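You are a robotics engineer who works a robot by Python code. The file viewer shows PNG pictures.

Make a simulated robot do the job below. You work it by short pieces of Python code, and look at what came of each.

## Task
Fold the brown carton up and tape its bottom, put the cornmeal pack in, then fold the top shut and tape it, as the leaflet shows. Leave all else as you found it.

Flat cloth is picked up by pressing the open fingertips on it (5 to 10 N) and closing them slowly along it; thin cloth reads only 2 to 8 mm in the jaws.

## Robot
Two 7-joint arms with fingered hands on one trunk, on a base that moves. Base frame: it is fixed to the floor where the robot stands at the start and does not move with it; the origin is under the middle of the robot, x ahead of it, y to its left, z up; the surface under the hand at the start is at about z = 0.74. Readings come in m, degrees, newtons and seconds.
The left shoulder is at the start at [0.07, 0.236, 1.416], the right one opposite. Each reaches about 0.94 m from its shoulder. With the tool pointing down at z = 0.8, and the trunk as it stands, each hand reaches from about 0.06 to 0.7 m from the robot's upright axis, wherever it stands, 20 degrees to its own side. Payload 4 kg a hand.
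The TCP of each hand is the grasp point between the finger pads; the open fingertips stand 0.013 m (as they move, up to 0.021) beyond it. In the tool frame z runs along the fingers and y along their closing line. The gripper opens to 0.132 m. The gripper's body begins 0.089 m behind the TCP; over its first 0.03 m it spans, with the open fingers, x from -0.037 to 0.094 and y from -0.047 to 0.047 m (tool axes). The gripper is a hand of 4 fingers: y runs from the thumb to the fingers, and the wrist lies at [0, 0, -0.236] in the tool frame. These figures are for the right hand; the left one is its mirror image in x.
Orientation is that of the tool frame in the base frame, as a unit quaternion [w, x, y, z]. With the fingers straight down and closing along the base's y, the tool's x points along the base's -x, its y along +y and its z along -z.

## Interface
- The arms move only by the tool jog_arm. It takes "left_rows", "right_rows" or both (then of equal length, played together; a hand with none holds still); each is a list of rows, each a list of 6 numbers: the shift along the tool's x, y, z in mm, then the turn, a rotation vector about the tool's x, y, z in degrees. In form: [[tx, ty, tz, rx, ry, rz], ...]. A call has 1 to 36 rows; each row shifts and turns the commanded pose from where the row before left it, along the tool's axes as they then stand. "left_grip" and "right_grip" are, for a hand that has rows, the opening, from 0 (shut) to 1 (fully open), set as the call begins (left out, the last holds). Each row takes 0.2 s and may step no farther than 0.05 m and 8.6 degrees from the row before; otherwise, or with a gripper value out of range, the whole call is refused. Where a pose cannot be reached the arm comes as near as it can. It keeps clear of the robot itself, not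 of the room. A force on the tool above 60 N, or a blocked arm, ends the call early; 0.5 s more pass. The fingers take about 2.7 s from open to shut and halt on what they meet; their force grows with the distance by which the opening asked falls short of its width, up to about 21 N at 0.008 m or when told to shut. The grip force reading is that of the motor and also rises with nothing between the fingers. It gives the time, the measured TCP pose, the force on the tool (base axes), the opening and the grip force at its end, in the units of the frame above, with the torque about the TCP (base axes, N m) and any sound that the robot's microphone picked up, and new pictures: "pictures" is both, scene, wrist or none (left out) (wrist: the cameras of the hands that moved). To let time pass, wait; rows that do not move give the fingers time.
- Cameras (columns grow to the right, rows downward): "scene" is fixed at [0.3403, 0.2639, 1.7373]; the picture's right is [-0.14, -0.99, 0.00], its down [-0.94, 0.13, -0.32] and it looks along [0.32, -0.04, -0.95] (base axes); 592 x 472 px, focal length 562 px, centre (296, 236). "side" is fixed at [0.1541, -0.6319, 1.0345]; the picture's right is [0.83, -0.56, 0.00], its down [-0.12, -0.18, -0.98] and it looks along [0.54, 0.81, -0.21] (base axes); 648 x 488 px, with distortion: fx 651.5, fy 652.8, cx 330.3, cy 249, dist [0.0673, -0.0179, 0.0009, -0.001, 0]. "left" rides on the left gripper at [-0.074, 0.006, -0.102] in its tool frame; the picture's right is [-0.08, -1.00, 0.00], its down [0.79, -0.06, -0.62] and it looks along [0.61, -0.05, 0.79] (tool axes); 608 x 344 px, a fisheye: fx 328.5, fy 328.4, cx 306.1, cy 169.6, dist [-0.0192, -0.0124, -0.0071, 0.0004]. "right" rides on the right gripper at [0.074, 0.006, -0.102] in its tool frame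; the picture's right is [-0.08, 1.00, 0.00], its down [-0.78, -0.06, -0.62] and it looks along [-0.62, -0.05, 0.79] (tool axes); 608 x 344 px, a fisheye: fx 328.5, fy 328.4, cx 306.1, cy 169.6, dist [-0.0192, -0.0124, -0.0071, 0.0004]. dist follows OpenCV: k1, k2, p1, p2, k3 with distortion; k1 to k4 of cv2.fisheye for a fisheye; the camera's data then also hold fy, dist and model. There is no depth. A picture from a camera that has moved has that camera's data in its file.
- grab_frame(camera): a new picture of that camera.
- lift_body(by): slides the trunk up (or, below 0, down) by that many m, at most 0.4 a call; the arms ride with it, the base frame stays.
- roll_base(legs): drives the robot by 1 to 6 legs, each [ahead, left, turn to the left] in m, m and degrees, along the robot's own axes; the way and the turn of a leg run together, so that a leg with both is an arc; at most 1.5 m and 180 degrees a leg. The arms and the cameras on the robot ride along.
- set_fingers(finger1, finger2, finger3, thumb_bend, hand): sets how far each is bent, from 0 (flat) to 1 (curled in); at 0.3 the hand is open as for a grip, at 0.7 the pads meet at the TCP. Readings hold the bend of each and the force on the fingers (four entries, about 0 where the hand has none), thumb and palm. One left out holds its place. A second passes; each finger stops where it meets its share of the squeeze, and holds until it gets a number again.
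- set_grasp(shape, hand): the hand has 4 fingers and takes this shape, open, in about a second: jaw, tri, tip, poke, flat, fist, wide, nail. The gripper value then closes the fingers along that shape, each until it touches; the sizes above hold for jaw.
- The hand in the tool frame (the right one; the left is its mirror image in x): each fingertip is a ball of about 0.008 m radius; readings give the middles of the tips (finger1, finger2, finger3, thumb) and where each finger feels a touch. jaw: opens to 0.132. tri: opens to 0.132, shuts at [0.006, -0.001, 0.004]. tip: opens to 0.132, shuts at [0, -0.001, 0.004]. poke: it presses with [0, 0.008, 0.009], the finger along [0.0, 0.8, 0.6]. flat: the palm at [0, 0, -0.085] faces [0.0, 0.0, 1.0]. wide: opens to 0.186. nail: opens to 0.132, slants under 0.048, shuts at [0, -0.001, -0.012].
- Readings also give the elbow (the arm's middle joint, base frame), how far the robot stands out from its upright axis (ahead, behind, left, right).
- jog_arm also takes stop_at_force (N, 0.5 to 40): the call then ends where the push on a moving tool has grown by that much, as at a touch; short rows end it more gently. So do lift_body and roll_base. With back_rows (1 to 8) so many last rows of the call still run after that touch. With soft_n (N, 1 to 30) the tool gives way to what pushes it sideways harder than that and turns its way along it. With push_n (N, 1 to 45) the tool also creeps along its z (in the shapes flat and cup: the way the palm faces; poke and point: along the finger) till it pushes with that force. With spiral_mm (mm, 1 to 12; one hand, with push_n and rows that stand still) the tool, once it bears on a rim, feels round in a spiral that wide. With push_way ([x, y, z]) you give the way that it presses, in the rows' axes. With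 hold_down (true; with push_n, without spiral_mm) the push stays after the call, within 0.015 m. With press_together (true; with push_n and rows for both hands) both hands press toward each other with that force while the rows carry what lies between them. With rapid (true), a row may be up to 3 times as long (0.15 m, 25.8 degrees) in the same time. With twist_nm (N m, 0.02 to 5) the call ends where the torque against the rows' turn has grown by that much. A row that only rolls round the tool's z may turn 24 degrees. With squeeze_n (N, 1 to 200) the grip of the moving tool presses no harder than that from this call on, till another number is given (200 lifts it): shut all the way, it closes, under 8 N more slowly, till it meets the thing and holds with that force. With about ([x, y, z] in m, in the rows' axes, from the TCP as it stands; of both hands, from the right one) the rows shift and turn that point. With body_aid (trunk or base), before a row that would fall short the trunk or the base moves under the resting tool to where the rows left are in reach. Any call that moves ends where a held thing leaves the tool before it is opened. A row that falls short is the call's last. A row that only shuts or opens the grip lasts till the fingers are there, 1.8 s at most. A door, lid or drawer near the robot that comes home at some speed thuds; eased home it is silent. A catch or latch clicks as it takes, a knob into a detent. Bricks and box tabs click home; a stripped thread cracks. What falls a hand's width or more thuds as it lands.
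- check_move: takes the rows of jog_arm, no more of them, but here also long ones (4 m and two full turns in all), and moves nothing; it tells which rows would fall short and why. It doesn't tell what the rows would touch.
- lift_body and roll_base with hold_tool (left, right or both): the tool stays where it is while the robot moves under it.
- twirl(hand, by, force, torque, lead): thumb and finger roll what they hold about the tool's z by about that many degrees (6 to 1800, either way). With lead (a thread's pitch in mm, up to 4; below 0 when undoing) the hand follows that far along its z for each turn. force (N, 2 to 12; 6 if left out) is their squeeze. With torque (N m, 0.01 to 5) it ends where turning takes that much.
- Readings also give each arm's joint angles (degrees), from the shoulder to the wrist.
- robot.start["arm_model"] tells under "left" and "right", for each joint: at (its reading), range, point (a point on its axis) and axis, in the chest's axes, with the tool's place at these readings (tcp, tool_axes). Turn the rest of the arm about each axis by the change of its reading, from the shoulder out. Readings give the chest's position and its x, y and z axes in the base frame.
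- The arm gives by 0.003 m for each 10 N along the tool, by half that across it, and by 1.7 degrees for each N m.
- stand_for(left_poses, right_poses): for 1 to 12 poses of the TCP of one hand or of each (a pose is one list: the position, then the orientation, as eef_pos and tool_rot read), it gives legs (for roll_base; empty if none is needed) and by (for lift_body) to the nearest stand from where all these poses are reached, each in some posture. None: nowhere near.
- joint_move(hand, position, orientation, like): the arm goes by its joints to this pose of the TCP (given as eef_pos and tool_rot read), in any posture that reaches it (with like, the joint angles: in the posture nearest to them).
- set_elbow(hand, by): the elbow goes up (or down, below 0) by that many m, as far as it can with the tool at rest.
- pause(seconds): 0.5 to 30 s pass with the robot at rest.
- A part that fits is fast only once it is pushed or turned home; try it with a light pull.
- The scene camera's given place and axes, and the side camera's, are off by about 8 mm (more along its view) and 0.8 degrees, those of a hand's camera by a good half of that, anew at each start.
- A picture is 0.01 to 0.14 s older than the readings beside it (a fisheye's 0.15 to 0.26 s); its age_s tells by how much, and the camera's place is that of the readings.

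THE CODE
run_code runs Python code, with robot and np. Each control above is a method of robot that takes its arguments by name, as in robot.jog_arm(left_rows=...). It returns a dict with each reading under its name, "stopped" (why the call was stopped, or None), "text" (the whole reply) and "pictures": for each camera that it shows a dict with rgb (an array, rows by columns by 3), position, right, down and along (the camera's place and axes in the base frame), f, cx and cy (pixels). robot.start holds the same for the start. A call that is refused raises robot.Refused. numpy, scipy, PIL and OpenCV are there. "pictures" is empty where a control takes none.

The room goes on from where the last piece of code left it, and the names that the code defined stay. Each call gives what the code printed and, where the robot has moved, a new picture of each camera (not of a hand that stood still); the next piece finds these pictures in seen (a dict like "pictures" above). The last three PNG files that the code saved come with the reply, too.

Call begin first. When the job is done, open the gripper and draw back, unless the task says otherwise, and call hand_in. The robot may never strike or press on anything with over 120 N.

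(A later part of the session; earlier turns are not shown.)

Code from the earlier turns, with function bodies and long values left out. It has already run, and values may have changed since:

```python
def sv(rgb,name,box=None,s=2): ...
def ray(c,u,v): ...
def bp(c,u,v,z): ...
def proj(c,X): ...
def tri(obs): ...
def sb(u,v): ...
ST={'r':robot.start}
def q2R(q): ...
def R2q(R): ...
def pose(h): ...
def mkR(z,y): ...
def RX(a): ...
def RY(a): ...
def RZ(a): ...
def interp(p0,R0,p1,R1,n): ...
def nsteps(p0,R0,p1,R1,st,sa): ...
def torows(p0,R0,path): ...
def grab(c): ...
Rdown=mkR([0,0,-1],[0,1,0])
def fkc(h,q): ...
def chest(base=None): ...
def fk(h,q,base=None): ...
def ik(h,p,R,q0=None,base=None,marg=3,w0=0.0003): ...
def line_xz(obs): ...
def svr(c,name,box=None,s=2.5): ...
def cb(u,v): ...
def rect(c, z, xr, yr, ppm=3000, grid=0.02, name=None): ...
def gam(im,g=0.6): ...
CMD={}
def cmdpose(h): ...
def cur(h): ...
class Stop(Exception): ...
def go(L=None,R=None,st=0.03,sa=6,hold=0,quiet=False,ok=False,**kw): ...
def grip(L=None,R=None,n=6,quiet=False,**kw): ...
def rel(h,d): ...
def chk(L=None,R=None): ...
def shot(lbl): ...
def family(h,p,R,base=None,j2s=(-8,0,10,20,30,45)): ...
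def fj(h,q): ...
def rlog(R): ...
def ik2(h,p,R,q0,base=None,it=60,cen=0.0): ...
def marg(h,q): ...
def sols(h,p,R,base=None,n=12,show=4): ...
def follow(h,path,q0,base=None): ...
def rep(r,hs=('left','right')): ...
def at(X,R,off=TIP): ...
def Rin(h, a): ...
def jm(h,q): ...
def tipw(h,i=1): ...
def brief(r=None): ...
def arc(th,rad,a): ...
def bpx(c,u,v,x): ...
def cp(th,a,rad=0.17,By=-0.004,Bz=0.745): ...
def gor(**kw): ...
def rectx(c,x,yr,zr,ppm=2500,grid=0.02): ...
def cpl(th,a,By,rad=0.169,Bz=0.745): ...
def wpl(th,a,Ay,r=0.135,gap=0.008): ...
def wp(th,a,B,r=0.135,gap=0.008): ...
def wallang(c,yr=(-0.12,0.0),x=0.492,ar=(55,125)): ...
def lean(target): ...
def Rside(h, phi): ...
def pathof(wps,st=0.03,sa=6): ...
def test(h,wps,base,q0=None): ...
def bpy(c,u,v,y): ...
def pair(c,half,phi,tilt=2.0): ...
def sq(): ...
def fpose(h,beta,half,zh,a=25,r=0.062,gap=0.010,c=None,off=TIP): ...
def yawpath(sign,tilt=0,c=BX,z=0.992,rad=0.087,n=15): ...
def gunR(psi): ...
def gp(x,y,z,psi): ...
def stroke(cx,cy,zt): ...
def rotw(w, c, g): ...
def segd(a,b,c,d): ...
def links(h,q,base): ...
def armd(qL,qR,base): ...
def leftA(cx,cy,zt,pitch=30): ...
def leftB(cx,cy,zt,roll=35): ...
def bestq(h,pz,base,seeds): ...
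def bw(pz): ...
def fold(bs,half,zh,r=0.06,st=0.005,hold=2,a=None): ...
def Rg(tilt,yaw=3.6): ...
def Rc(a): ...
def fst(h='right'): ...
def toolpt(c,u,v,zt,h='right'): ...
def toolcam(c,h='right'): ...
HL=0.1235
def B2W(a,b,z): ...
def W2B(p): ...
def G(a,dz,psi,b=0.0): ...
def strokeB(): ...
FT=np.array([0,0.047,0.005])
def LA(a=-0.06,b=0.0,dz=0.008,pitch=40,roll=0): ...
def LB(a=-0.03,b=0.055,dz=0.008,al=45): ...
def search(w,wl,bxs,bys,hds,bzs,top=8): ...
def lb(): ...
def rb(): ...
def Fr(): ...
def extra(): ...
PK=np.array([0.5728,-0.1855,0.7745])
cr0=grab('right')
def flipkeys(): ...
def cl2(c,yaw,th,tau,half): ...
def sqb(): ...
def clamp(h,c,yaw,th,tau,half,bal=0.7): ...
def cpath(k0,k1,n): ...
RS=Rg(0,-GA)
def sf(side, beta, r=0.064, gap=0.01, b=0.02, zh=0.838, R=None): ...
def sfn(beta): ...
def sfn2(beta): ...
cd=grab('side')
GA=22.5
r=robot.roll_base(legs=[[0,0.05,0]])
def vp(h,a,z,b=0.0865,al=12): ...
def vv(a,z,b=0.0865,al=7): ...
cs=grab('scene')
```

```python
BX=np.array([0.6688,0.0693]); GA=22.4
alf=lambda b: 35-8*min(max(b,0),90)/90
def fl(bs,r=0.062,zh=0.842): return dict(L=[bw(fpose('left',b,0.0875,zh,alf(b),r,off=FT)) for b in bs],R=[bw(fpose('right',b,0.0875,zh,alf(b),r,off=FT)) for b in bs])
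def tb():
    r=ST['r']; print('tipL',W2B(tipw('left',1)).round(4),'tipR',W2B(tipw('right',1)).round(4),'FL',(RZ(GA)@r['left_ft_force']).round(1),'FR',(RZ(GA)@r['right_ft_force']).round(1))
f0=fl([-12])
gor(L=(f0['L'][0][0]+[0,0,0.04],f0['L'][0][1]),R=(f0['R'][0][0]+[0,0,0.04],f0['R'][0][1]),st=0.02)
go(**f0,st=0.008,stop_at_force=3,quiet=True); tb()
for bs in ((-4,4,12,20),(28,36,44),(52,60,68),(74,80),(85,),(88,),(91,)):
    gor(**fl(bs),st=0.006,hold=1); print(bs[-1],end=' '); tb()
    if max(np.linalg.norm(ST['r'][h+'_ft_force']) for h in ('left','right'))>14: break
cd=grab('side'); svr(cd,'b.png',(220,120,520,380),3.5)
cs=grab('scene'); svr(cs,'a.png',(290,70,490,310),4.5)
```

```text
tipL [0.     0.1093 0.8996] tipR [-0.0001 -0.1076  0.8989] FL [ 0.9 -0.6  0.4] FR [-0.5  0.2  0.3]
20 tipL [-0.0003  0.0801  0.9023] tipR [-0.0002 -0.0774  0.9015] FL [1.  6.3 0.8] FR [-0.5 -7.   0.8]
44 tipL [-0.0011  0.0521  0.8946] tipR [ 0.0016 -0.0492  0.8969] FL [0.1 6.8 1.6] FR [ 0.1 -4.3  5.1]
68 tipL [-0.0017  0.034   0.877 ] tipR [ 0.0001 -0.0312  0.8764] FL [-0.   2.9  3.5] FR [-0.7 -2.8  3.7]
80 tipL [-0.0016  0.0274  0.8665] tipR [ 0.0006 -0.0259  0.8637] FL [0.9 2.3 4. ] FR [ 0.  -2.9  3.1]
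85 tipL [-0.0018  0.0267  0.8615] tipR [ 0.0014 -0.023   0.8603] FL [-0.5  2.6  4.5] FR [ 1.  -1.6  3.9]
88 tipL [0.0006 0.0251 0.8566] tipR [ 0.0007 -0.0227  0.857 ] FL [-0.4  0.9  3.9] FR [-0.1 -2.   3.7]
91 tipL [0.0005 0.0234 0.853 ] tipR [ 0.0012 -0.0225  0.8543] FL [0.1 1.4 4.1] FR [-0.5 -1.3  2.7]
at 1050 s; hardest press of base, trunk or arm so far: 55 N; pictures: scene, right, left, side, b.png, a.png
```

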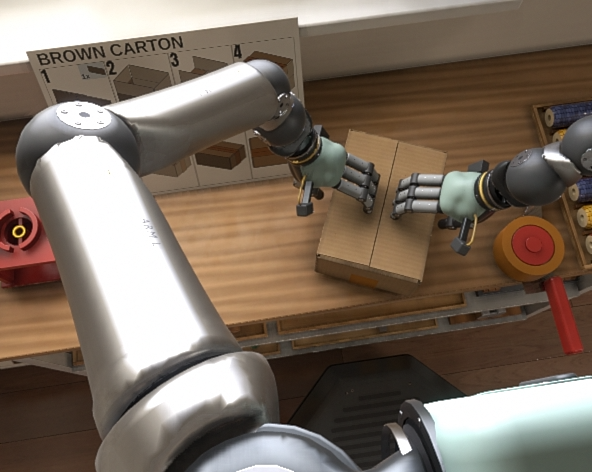

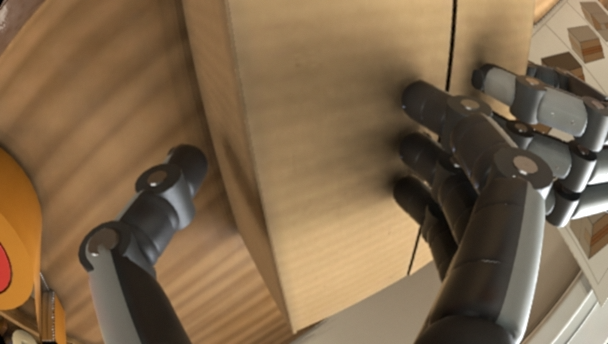

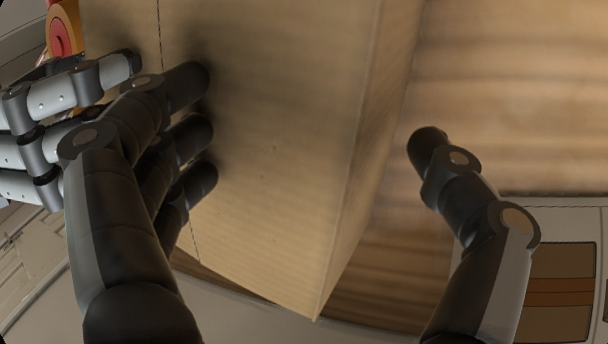

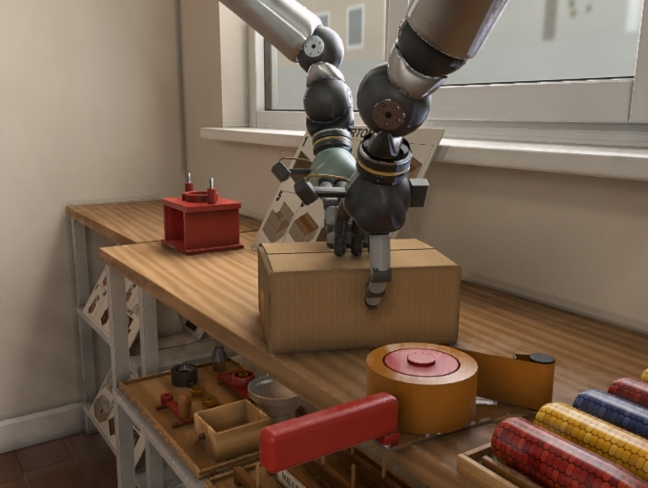

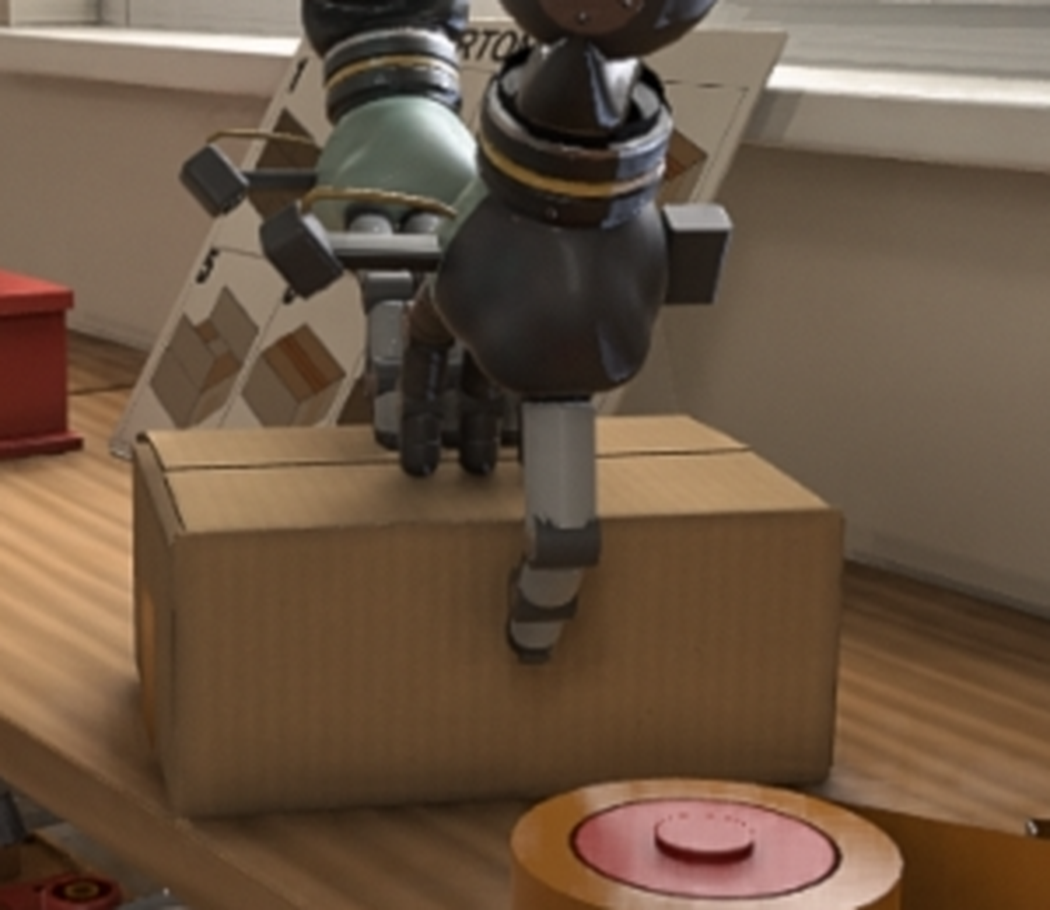

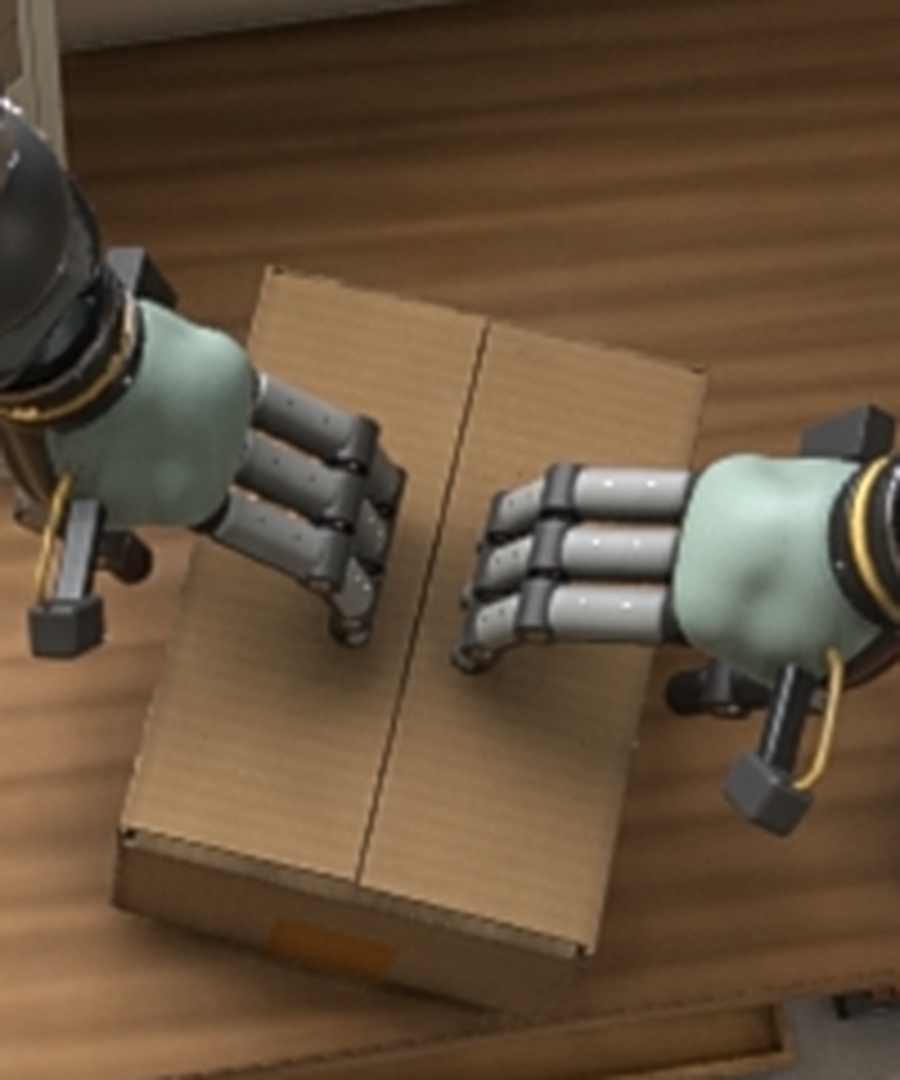

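```python
for bs in ((94,),(97,),(100,)):
    gor(**fl(bs),st=0.004,hold=2); print(bs[-1],end=' '); tb()
    if max(np.linalg.norm(ST['r'][h+'_ft_force']) for h in ('left','right'))>9: break
print([tipw('left',i)[2].round(4) for i in range(3)],[tipw('right',i)[2].round(4) for i in range(3)])
cs=grab('scene'); rect(cs,0.842,(0.50,0.88),(-0.10,0.24),2700,0.02,'a.png')
robot.pause(seconds=3)
gor(**fl((88,78,68,58,48)),st=0.008,hold=0); tb()
gor(L=rel('left',RZ(-GA)@np.array([-0.02,0.06,0.10])),R=rel('right',RZ(-GA)@np.array([0,-0.08,0.10])),st=0.025,hold=1)
cd=grab('side'); svr(cd,'b.png',(220,120,520,380),3.5)
```

```text
94 tipL [0.0006 0.0235 0.852 ] tipR [ 0.0005 -0.0224  0.852 ] FL [-0.5  2.   6.1] FR [ 0.8 -2.2  5.2]
97 tipL [-0.0019  0.025   0.8518] tipR [-0.0011 -0.0213  0.8501] FL [-0.   1.9 10.8] FR [-1.  -5.1 11.5]
[np.float64(0.8508), np.float64(0.8518), np.float64(0.8507)] [np.float64(0.8504), np.float64(0.8501), np.float64(0.8504)]
tipL [0.0001 0.0481 0.8899] tipR [-0.0002 -0.0458  0.8908] FL [ 0.1 -0.1 -0.5] FR [-0.4 -0.3  0.3]
at 1059 s; hardest press of base, trunk or arm so far: 55 N; pictures: scene, right, left, side, a.png, b.png
```

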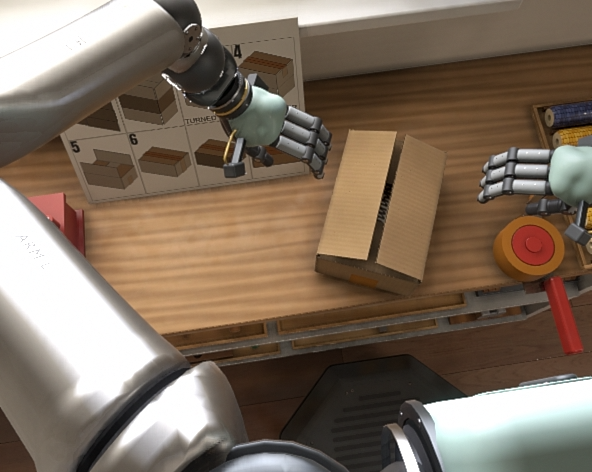

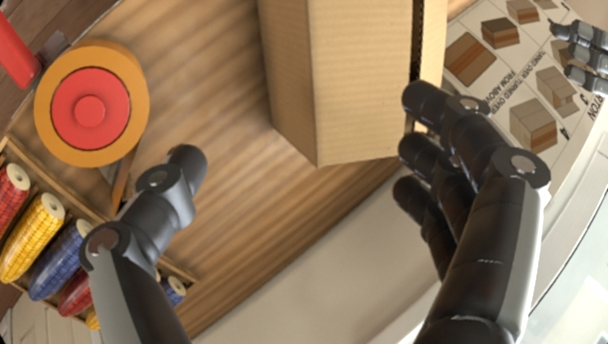

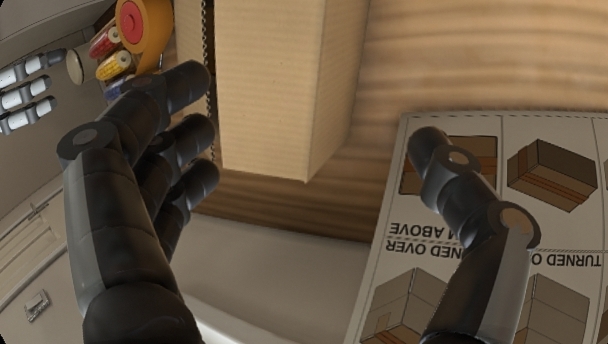

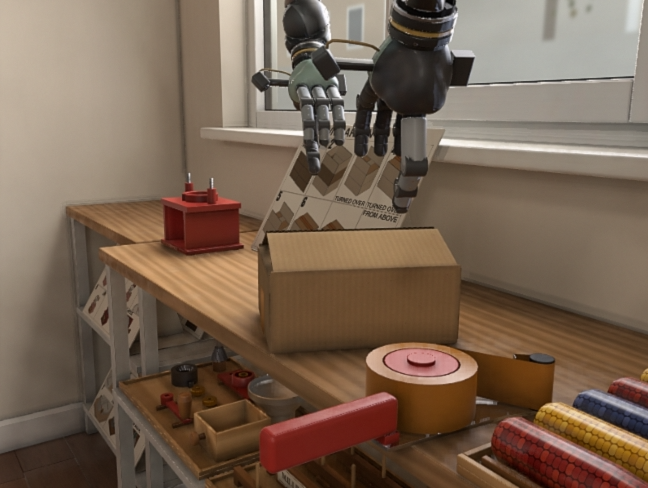

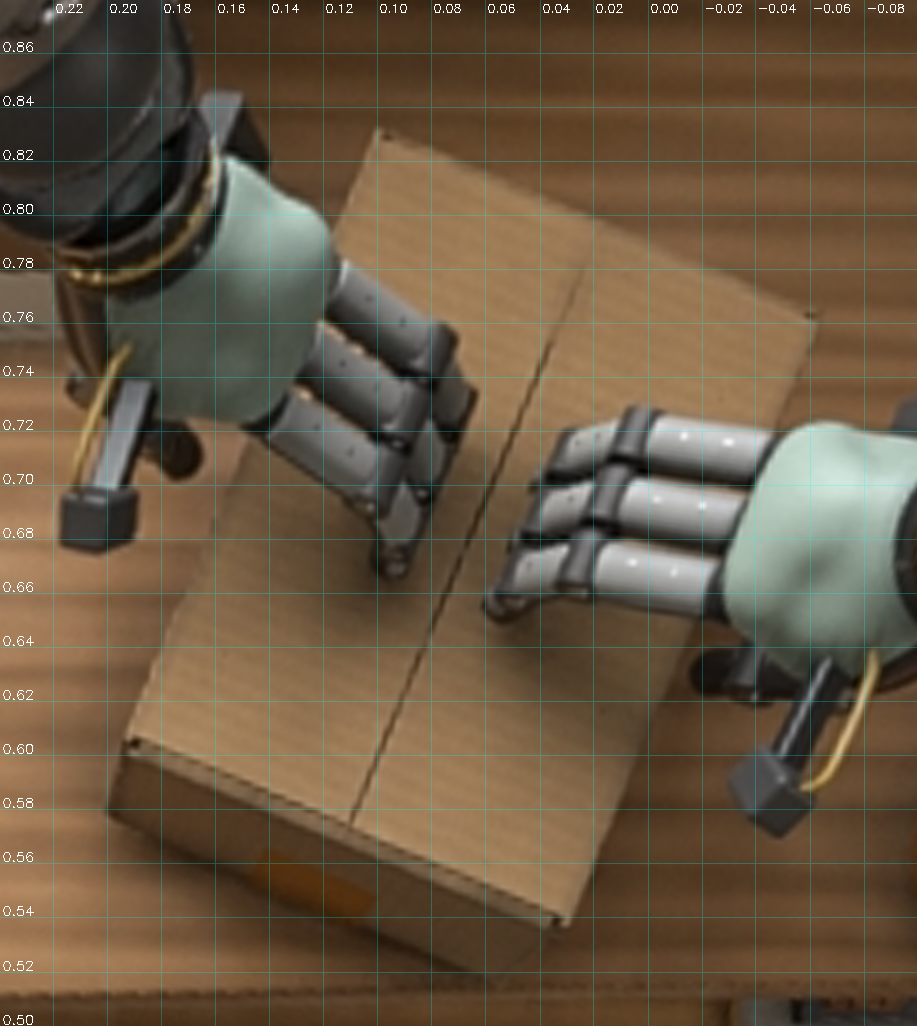

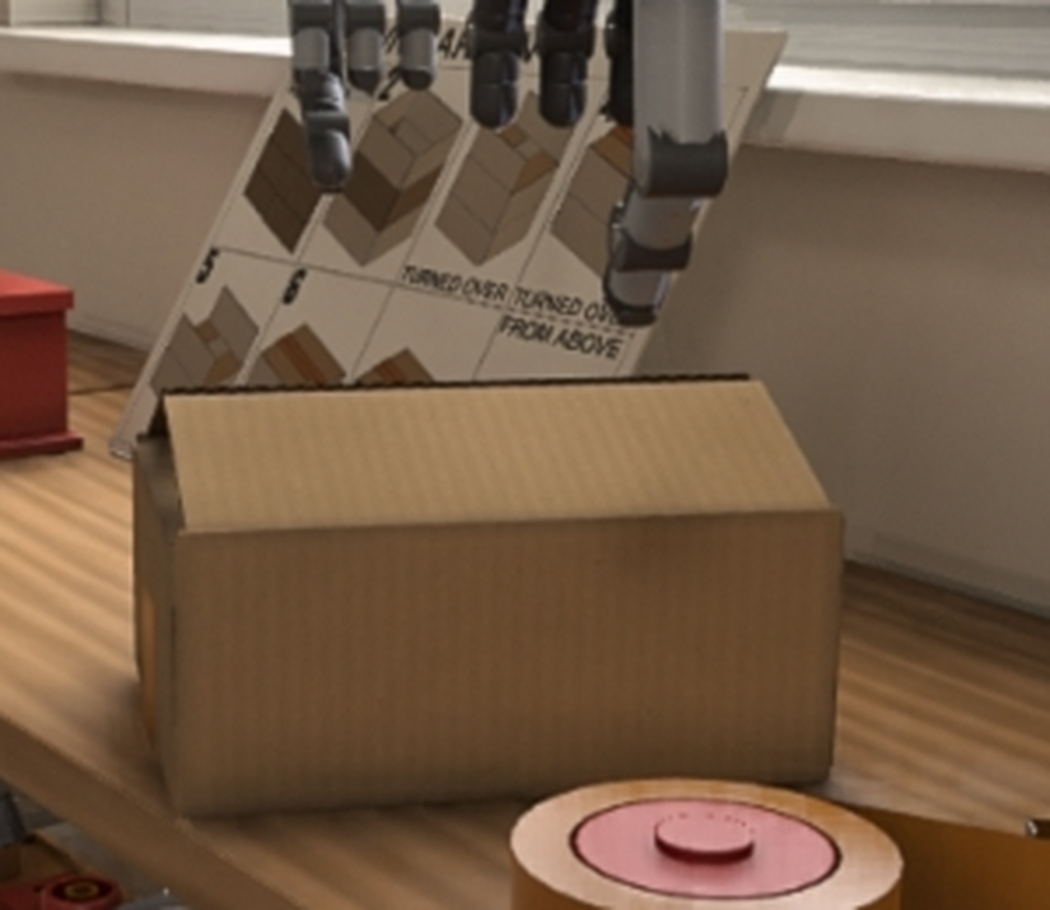

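```python
ZT=0.8428; BX=np.array([0.669,0.0695])
grip(R=0.94,n=6,quiet=True)
test('right',[cur('right'),(PK+[0,0,0.13],Rdown),(PK,Rdown)],None)
gor(R=[(PK+[0,0,0.14],Rdown),(PK+[0,0,0.055],Rdown)],st=0.025,sa=6,hold=1); rep(ST['r'],['right'])
cr=grab('right'); rect(cr,0.80,(0.48,0.72),(-0.30,-0.08),3500,0.02,'a.png'); rect(cr0,0.80,(0.48,0.72),(-0.30,-0.08),3500,0.02,'b.png')
```

```text
right err 0.0000 min [  52.   45. -103.   98.  -70.  -30.   45.] max [ 69.  64. -96. 127. -39. -18.  70.] marg 11
R p [ 0.5741 -0.184   0.8306] z [-0.  0. -1.] y [0. 1. 0.] F [-0.2, 0.1, -0.5] T [0.0, 0.03, 0.03] w 0.1233 ff [0.0, 0.0, 0.0, 0.0, 0.0, 0.1] j [67, 47, -112, 108, -56, -27, 57]
at 1064 s; hardest press of base, trunk or arm so far: 55 N; pictures: scene, right, side, a.png, b.png
```

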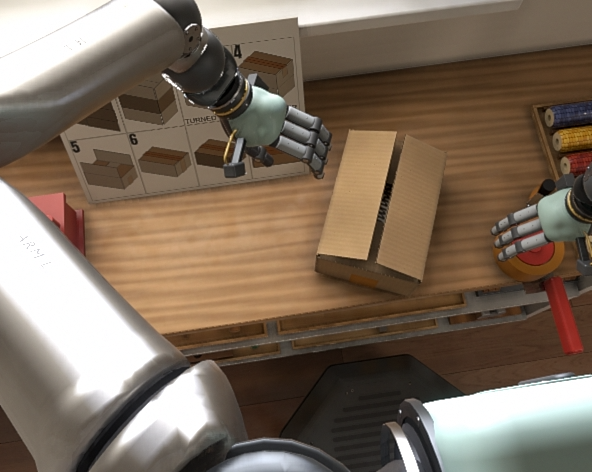

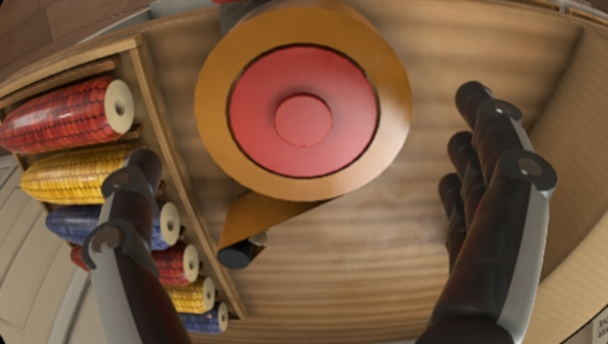

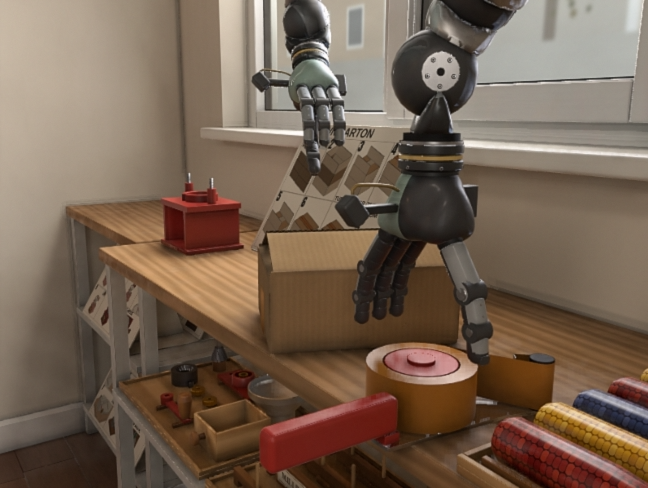

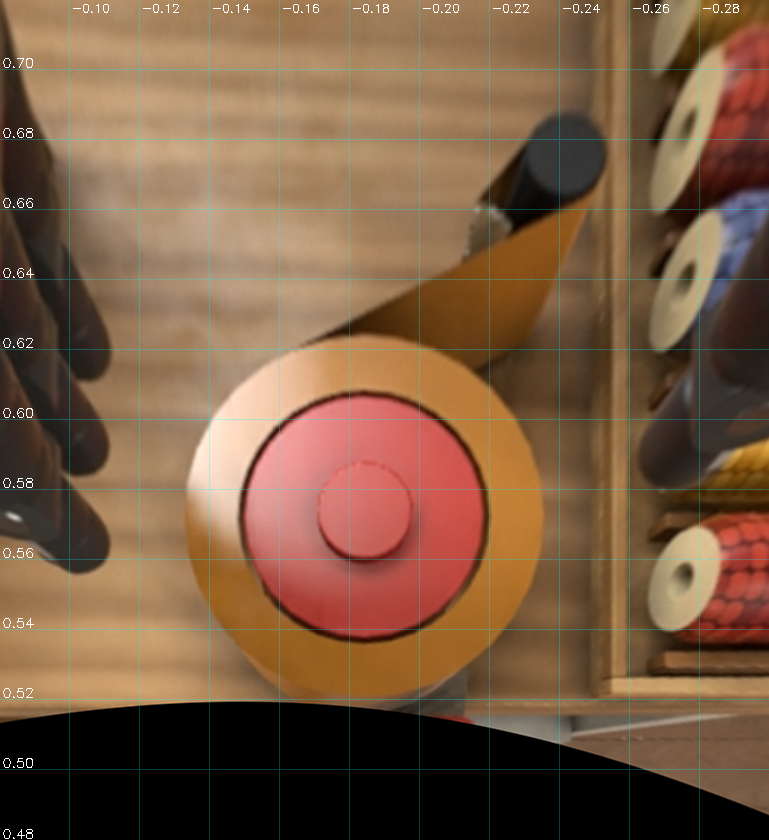

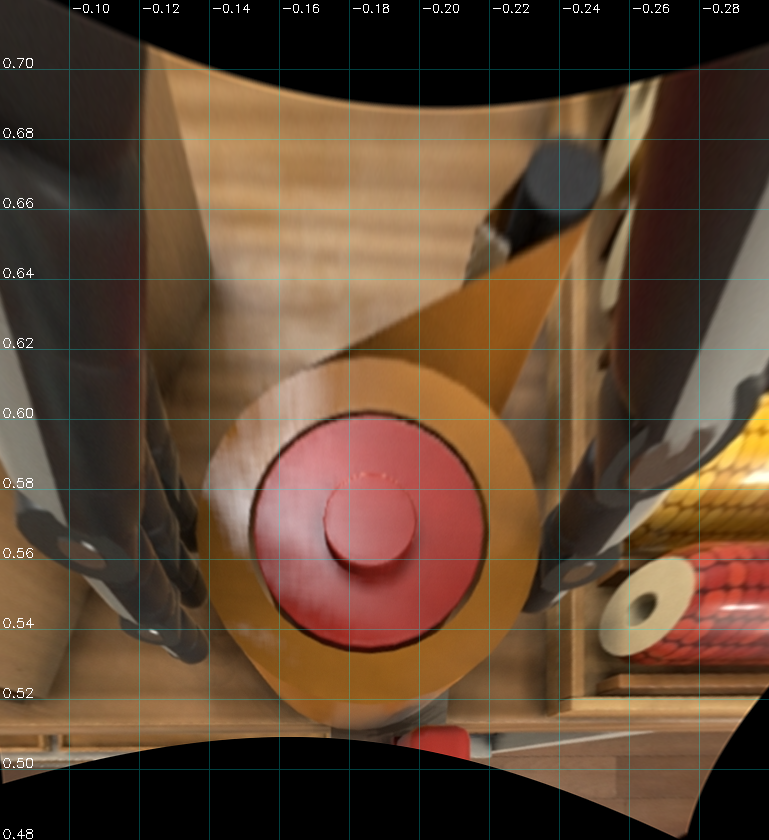

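```python
go(R=(PK+[0,0.0005,0],Rdown),st=0.006,stop_at_force=3,hold=1,quiet=True)
r=grip(R=0.5,n=10,quiet=True,squeeze_n=200); fst('right'); print(r['right_grip_width'])
gor(R=(PK+[0,0.002,0.02],Rdown),st=0.005,hold=2); fst('right')
gor(R=(PK+[0,0.002,0.12],Rdown),st=0.02,hold=0)
w=[([0.58,-0.17,0.95],Rdown),([0.62,-0.12,1.02],RZ(-GA)@gunR(-15))]
test('right',[cur('right')]+w,None)
gor(R=w,st=0.02,sa=5,hold=2); rep(ST['r'],['right']); fst('right')
```

```text
bend [0.43, 0.4, 0.43, 0.41] ff [7.0, 9.4, 6.7, 0.0, 22.9, 0.0] F [0.1, 0.2, -0.2] T [0.08, -0.02, 0.03] touch [[0.021, 0.0477, 0.0046], [0.0001, 0.052, 0.0049], [-0.0214, 0.048, 0.0046], [0.0004, -0.0527, 0.0037]] tips [[0.023, 0.053, 0.005], [-0.0, 0.057, 0.005], [-0.023, 0.053, 0.006], [-0.0, -0.06, 0.003]]
0.0951
bend [0.43, 0.4, 0.43, 0.41] ff [7.0, 9.4, 6.9, 0.0, 23.0, 0.0] F [0.8, 0.7, -3.6] T [0.02, -0.06, -0.01] touch [[0.0212, 0.0484, 0.0055], [0.0006, 0.052, 0.0049], [-0.0215, 0.0482, 0.0052], [-0.0003, -0.0528, 0.0036]] tips [[0.023, 0.053, 0.005], [-0.0, 0.057, 0.005], [-0.023, 0.053, 0.006], [-0.0, -0.06, 0.003]]
right err 0.0000 min [  12.   49. -109.  103.  -72.  -24.   64.] max [ 80.  73. -66. 123.  14.  44. 119.] marg 9
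R p [ 0.6184 -0.1198  1.0196] z [0.39 0.92 0.  ] y [ 0.89 -0.37  0.25] F [-0.2, -1.0, -3.5] T [-0.04, -0.01, -0.03] w 0.0945 ff [6.5, 9.2, 7.3, 0.0, 22.7, 0.0] j [27, 70, -88, 103, 27, 42, 125]
bend [0.43, 0.4, 0.43, 0.41] ff [6.5, 9.2, 7.3, 0.0, 22.7, 0.0] F [-0.2, -1.0, -3.5] T [-0.04, -0.01, -0.03] touch [[0.0205, 0.0478, 0.0047], [-0.0002, 0.0525, 0.0047], [-0.0208, 0.0477, 0.0049], [-0.0006, -0.0541, 0.003]] tips [[0.023, 0.053, 0.005], [-0.0, 0.057, 0.005], [-0.023, 0.053, 0.005], [-0.0, -0.06, 0.003]]
at 1079 s; hardest press of base, trunk or arm so far: 55 N; pictures: scene, right, side
```

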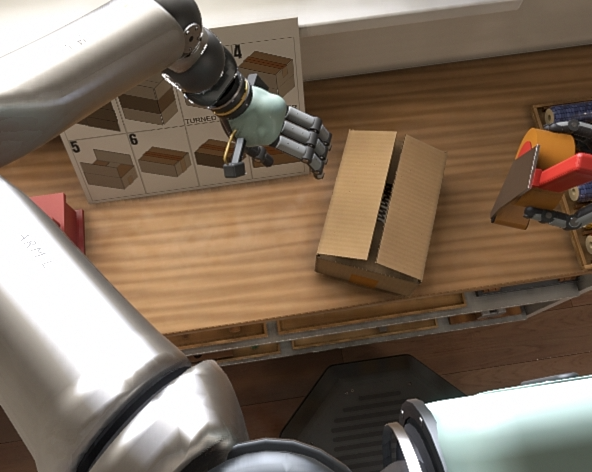

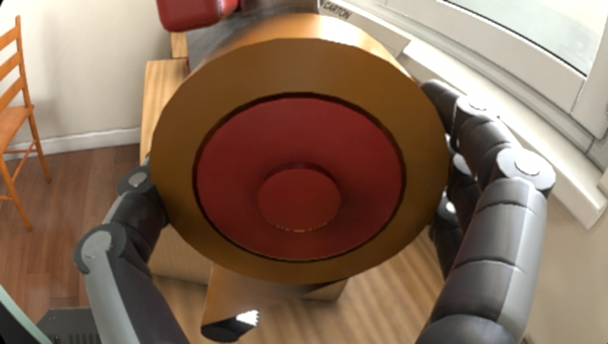

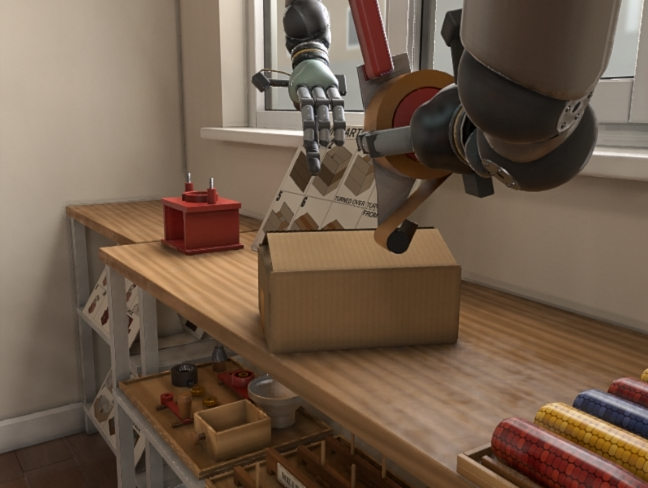

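```python
gor(L=rel('left',[0,0,0.06]),R=rel('right',[0,0,0.06]),st=0.025)
r=robot.lift_body(by=-0.088); CMD.clear(); ST['r']=r; print(r['chest position'],r['robot x, y, heading'])
r=robot.set_fingers(finger2=0.36,hand='left'); robot.pause(seconds=1.0); ST['r']=robot.pause(seconds=0.5); fst('left')
wl=[LB(-0.04,0.13,0.085),LA(-0.06,0.13,0.075),LA(-0.064,0.06,0.065),LA(-0.064,0.0,0.06)]
wr=[G(0.02,0.075,-5,-0.13),G(HL+0.01,0.075,0,-0.05),G(HL+0.026,0.06,0)]
Q=test('left',[cur('left')]+wl+[LA(-0.0605,0,0.0005)],None); print(Q[-3].round(0),Q[-1].round(0)); Q=test('right',[cur('right')]+wr,None); print(Q[-1].round(0))
gor(R=wr,st=0.02,sa=5,hold=1); rb()
gor(L=wl,st=0.02,sa=6,hold=1); lb()
cd=grab('side'); svr(cd,'b.png',(160,60,560,380),2.8)
cs=grab('scene'); svr(cs,'a.png',(290,20,530,330),3.5)
```

```text
[0.2067, 0.0473, 1.3177] [0.2024, 0.0463, -0.0]
bend [0.46, 0.36, 0.46, 0.45] ff [0.0, 0.0, 0.0, 0.0, 0.1, 0.1] F [-1.1, 0.1, 0.3] T [0.0, -0.02, -0.01] touch None tips [[-0.023, 0.048, 0.005], [0.001, 0.064, 0.005], [0.023, 0.047, 0.005], [-0.0, -0.05, 0.003]]
left err 0.0000 min [  18.   43. -109.   80.  -58.  -69.   13.] max [ 91.  74. -79. 136.  53.  41.  78.] marg 5
[ 25.  43. -95. 134.  53. -69.  21.] [ 18.  43. -89. 125.  39. -60.  32.]
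right err 0.0000 min [ 31.  39. -87.  76. -17.  32. 126.] max [ 41.  77. -57. 113.  23.  38. 143.] marg 26
[ 41.  39. -57.  76. -17.  36. 136.]
roller [ 0.1522 -0.0006  0.9054] dz 0.0626 F [ 0.4 -1.1 -4.2] T [-0.03 -0.01  0.  ] ff [6.7, 9.7, 7.4, 0.0, 22.4] j [50, 43, -77, 78, 4, 37, 149] None
Ltips [[-0.0638, -0.022, 0.9001], [-0.0648, 0.0235, 0.8992], [-0.1399, 0.0004, 0.8387]] F [0.6 0.1 0.1] ff [0.1, 0.0, 0.0, 0.1, 0.1] j [53, 40, -126, 134, 54, -72, 44]
at 1095 s; hardest press of base, trunk or arm so far: 55 N; pictures: scene, right, left, side, b.png, a.png
```

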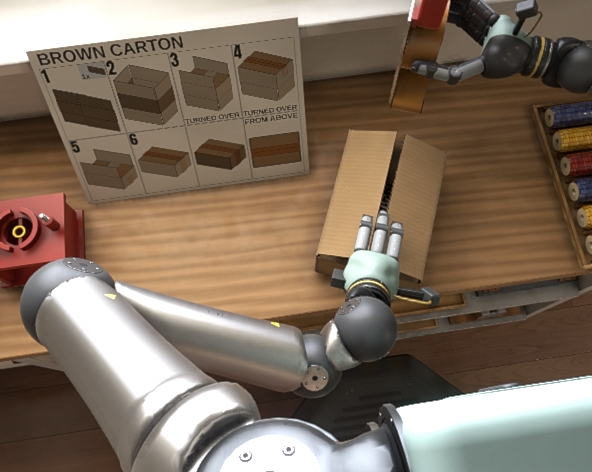

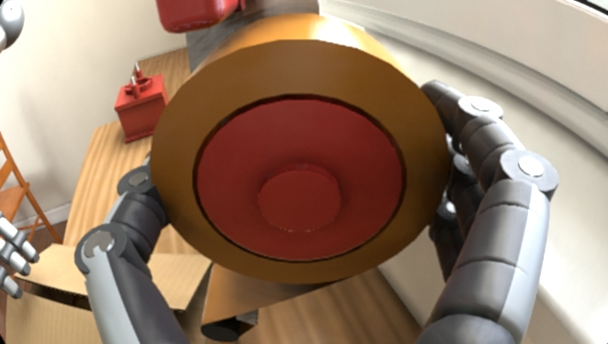

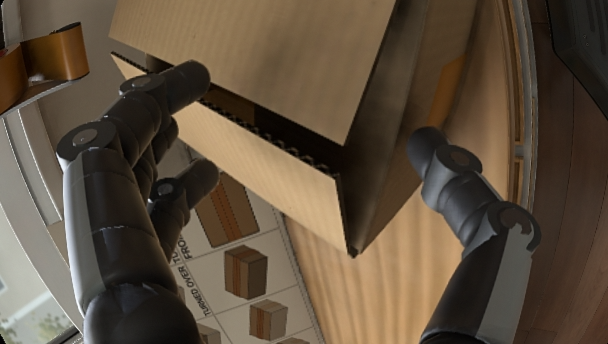

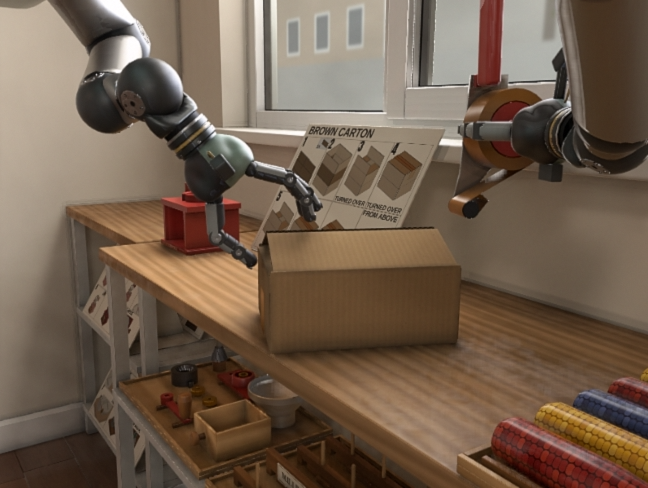

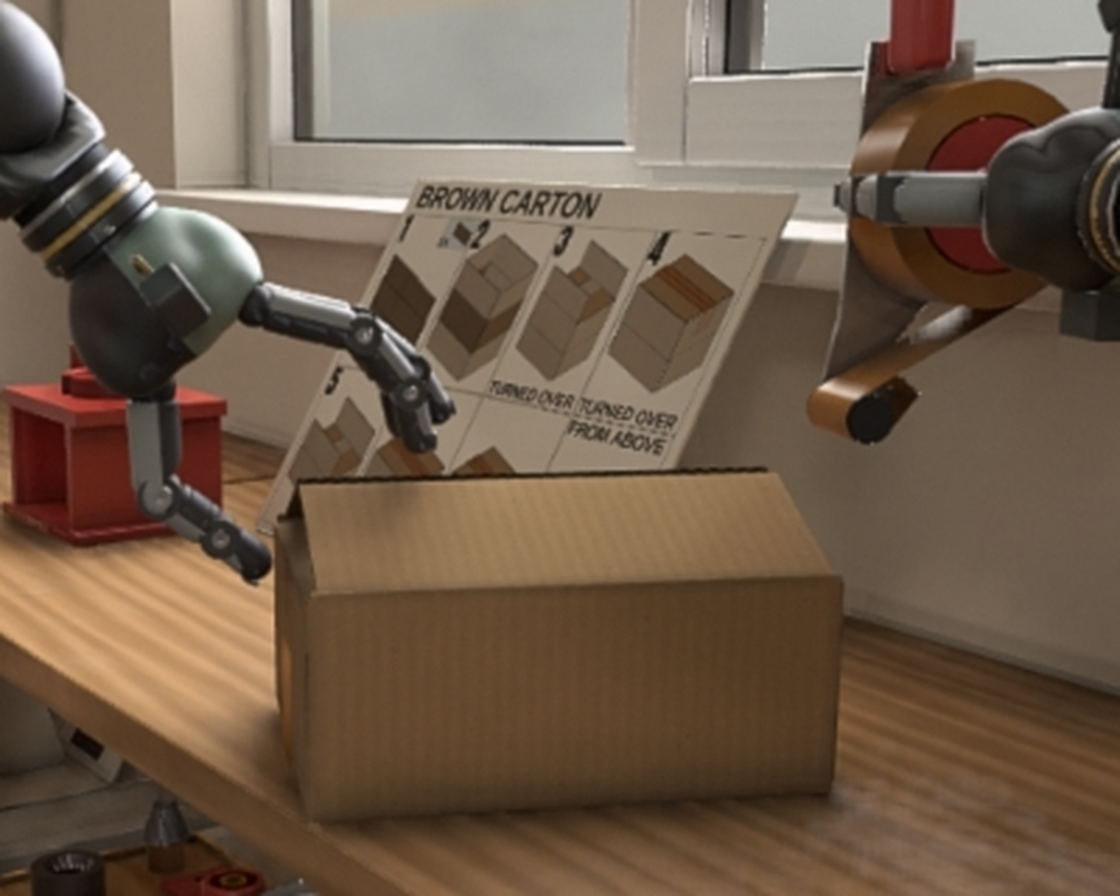

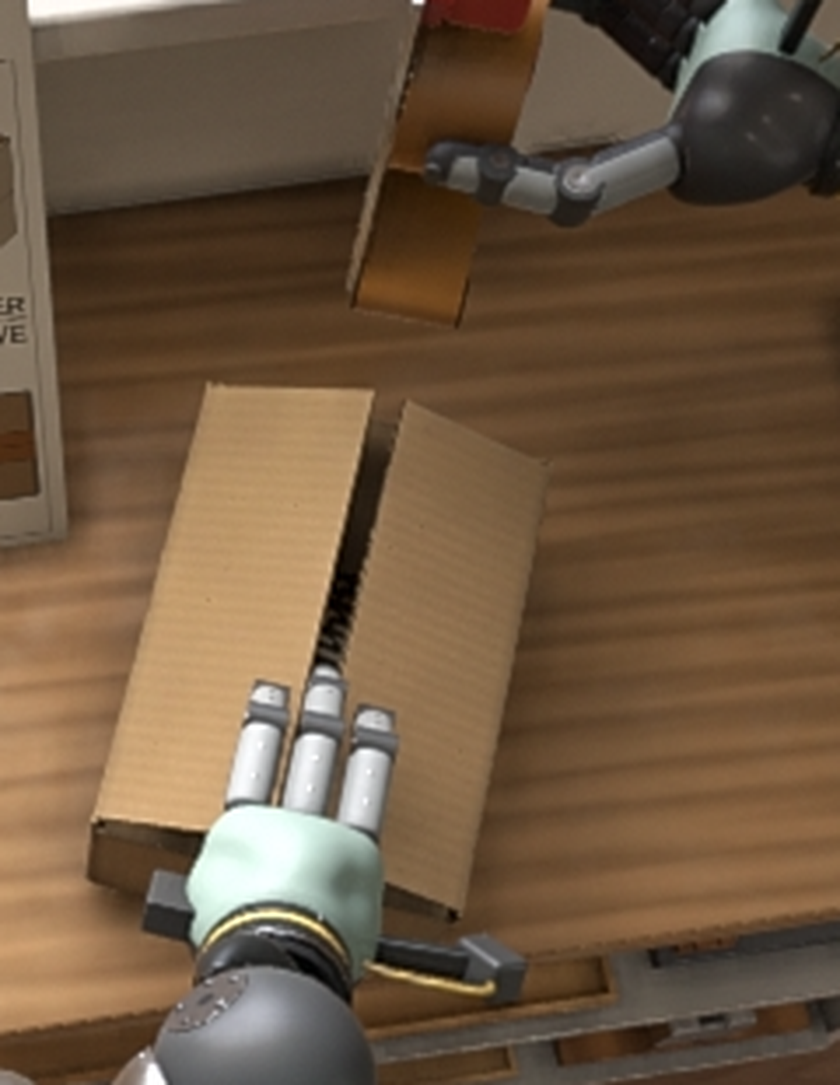

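```python
for dz in (0.035,0.018,0.006,0.0):
    gor(L=LA(-0.064,0,dz),st=0.006,hold=1); lb()
gor(L=LA(-0.0615,0,-0.0015),st=0.002,hold=2); lb()
r=go(R=G(HL+0.022,0.0,0),st=0.006,hold=1,quiet=True,stop_at_force=4,ok=True); rb()
cs=grab('scene'); cd=grab('side')
svr(cs,'a.png',(320,20,500,200),5.5); svr(cd,'b.png',(230,100,560,380),3.3)
```

```text
Ltips [[-0.0629, -0.0226, 0.8772], [-0.0634, 0.0237, 0.8772], [-0.139, -0.0001, 0.8156]] F [-0.5 -0.3  1.2] ff [0.6, 0.0, 0.7, 0.1, 0.1] j [50, 40, -124, 130, 51, -69, 46]
Ltips [[-0.0599, -0.023, 0.8628], [-0.0601, 0.0227, 0.8625], [-0.1369, -0.0008, 0.8002]] F [-0.6  0.1  2.8] ff [1.6, 0.0, 1.6, 0.1, 0.0] j [49, 39, -124, 128, 50, -67, 48]
Ltips [[-0.0627, -0.0236, 0.8535], [-0.0623, 0.0213, 0.8533], [-0.1394, -0.0018, 0.7897]] F [-0.6  0.6  5.6] ff [2.9, 0.1, 3.0, 0.1, 0.0] j [48, 39, -124, 126, 49, -66, 49]
Ltips [[-0.0626, -0.0245, 0.8501], [-0.0615, 0.0212, 0.8497], [-0.1391, -0.0022, 0.7846]] F [-4.3 -0.4 11.1] ff [5.1, 0.0, 5.9, 0.0, 0.1] j [48, 39, -124, 125, 49, -65, 49]
Ltips [[-0.0613, -0.0238, 0.8493], [-0.0601, 0.0232, 0.8499], [-0.1366, -0.0006, 0.784]] F [-7.4 -1.5 14.2] ff [7.0, 0.0, 6.6, 0.1, 0.0] j [48, 39, -124, 124, 49, -64, 50]
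roller [ 0.1462 -0.      0.8433] dz 0.0005 F [-0.  -1.  -4.3] T [-0.01 -0.02  0.01] ff [6.7, 10.1, 6.8, 0.0, 22.5] j [46, 38, -79, 68, 8, 42, 147] None
at 1103 s; hardest press of base, trunk or arm so far: 55 N; pictures: scene, right, left, side, a.png, b.png
```

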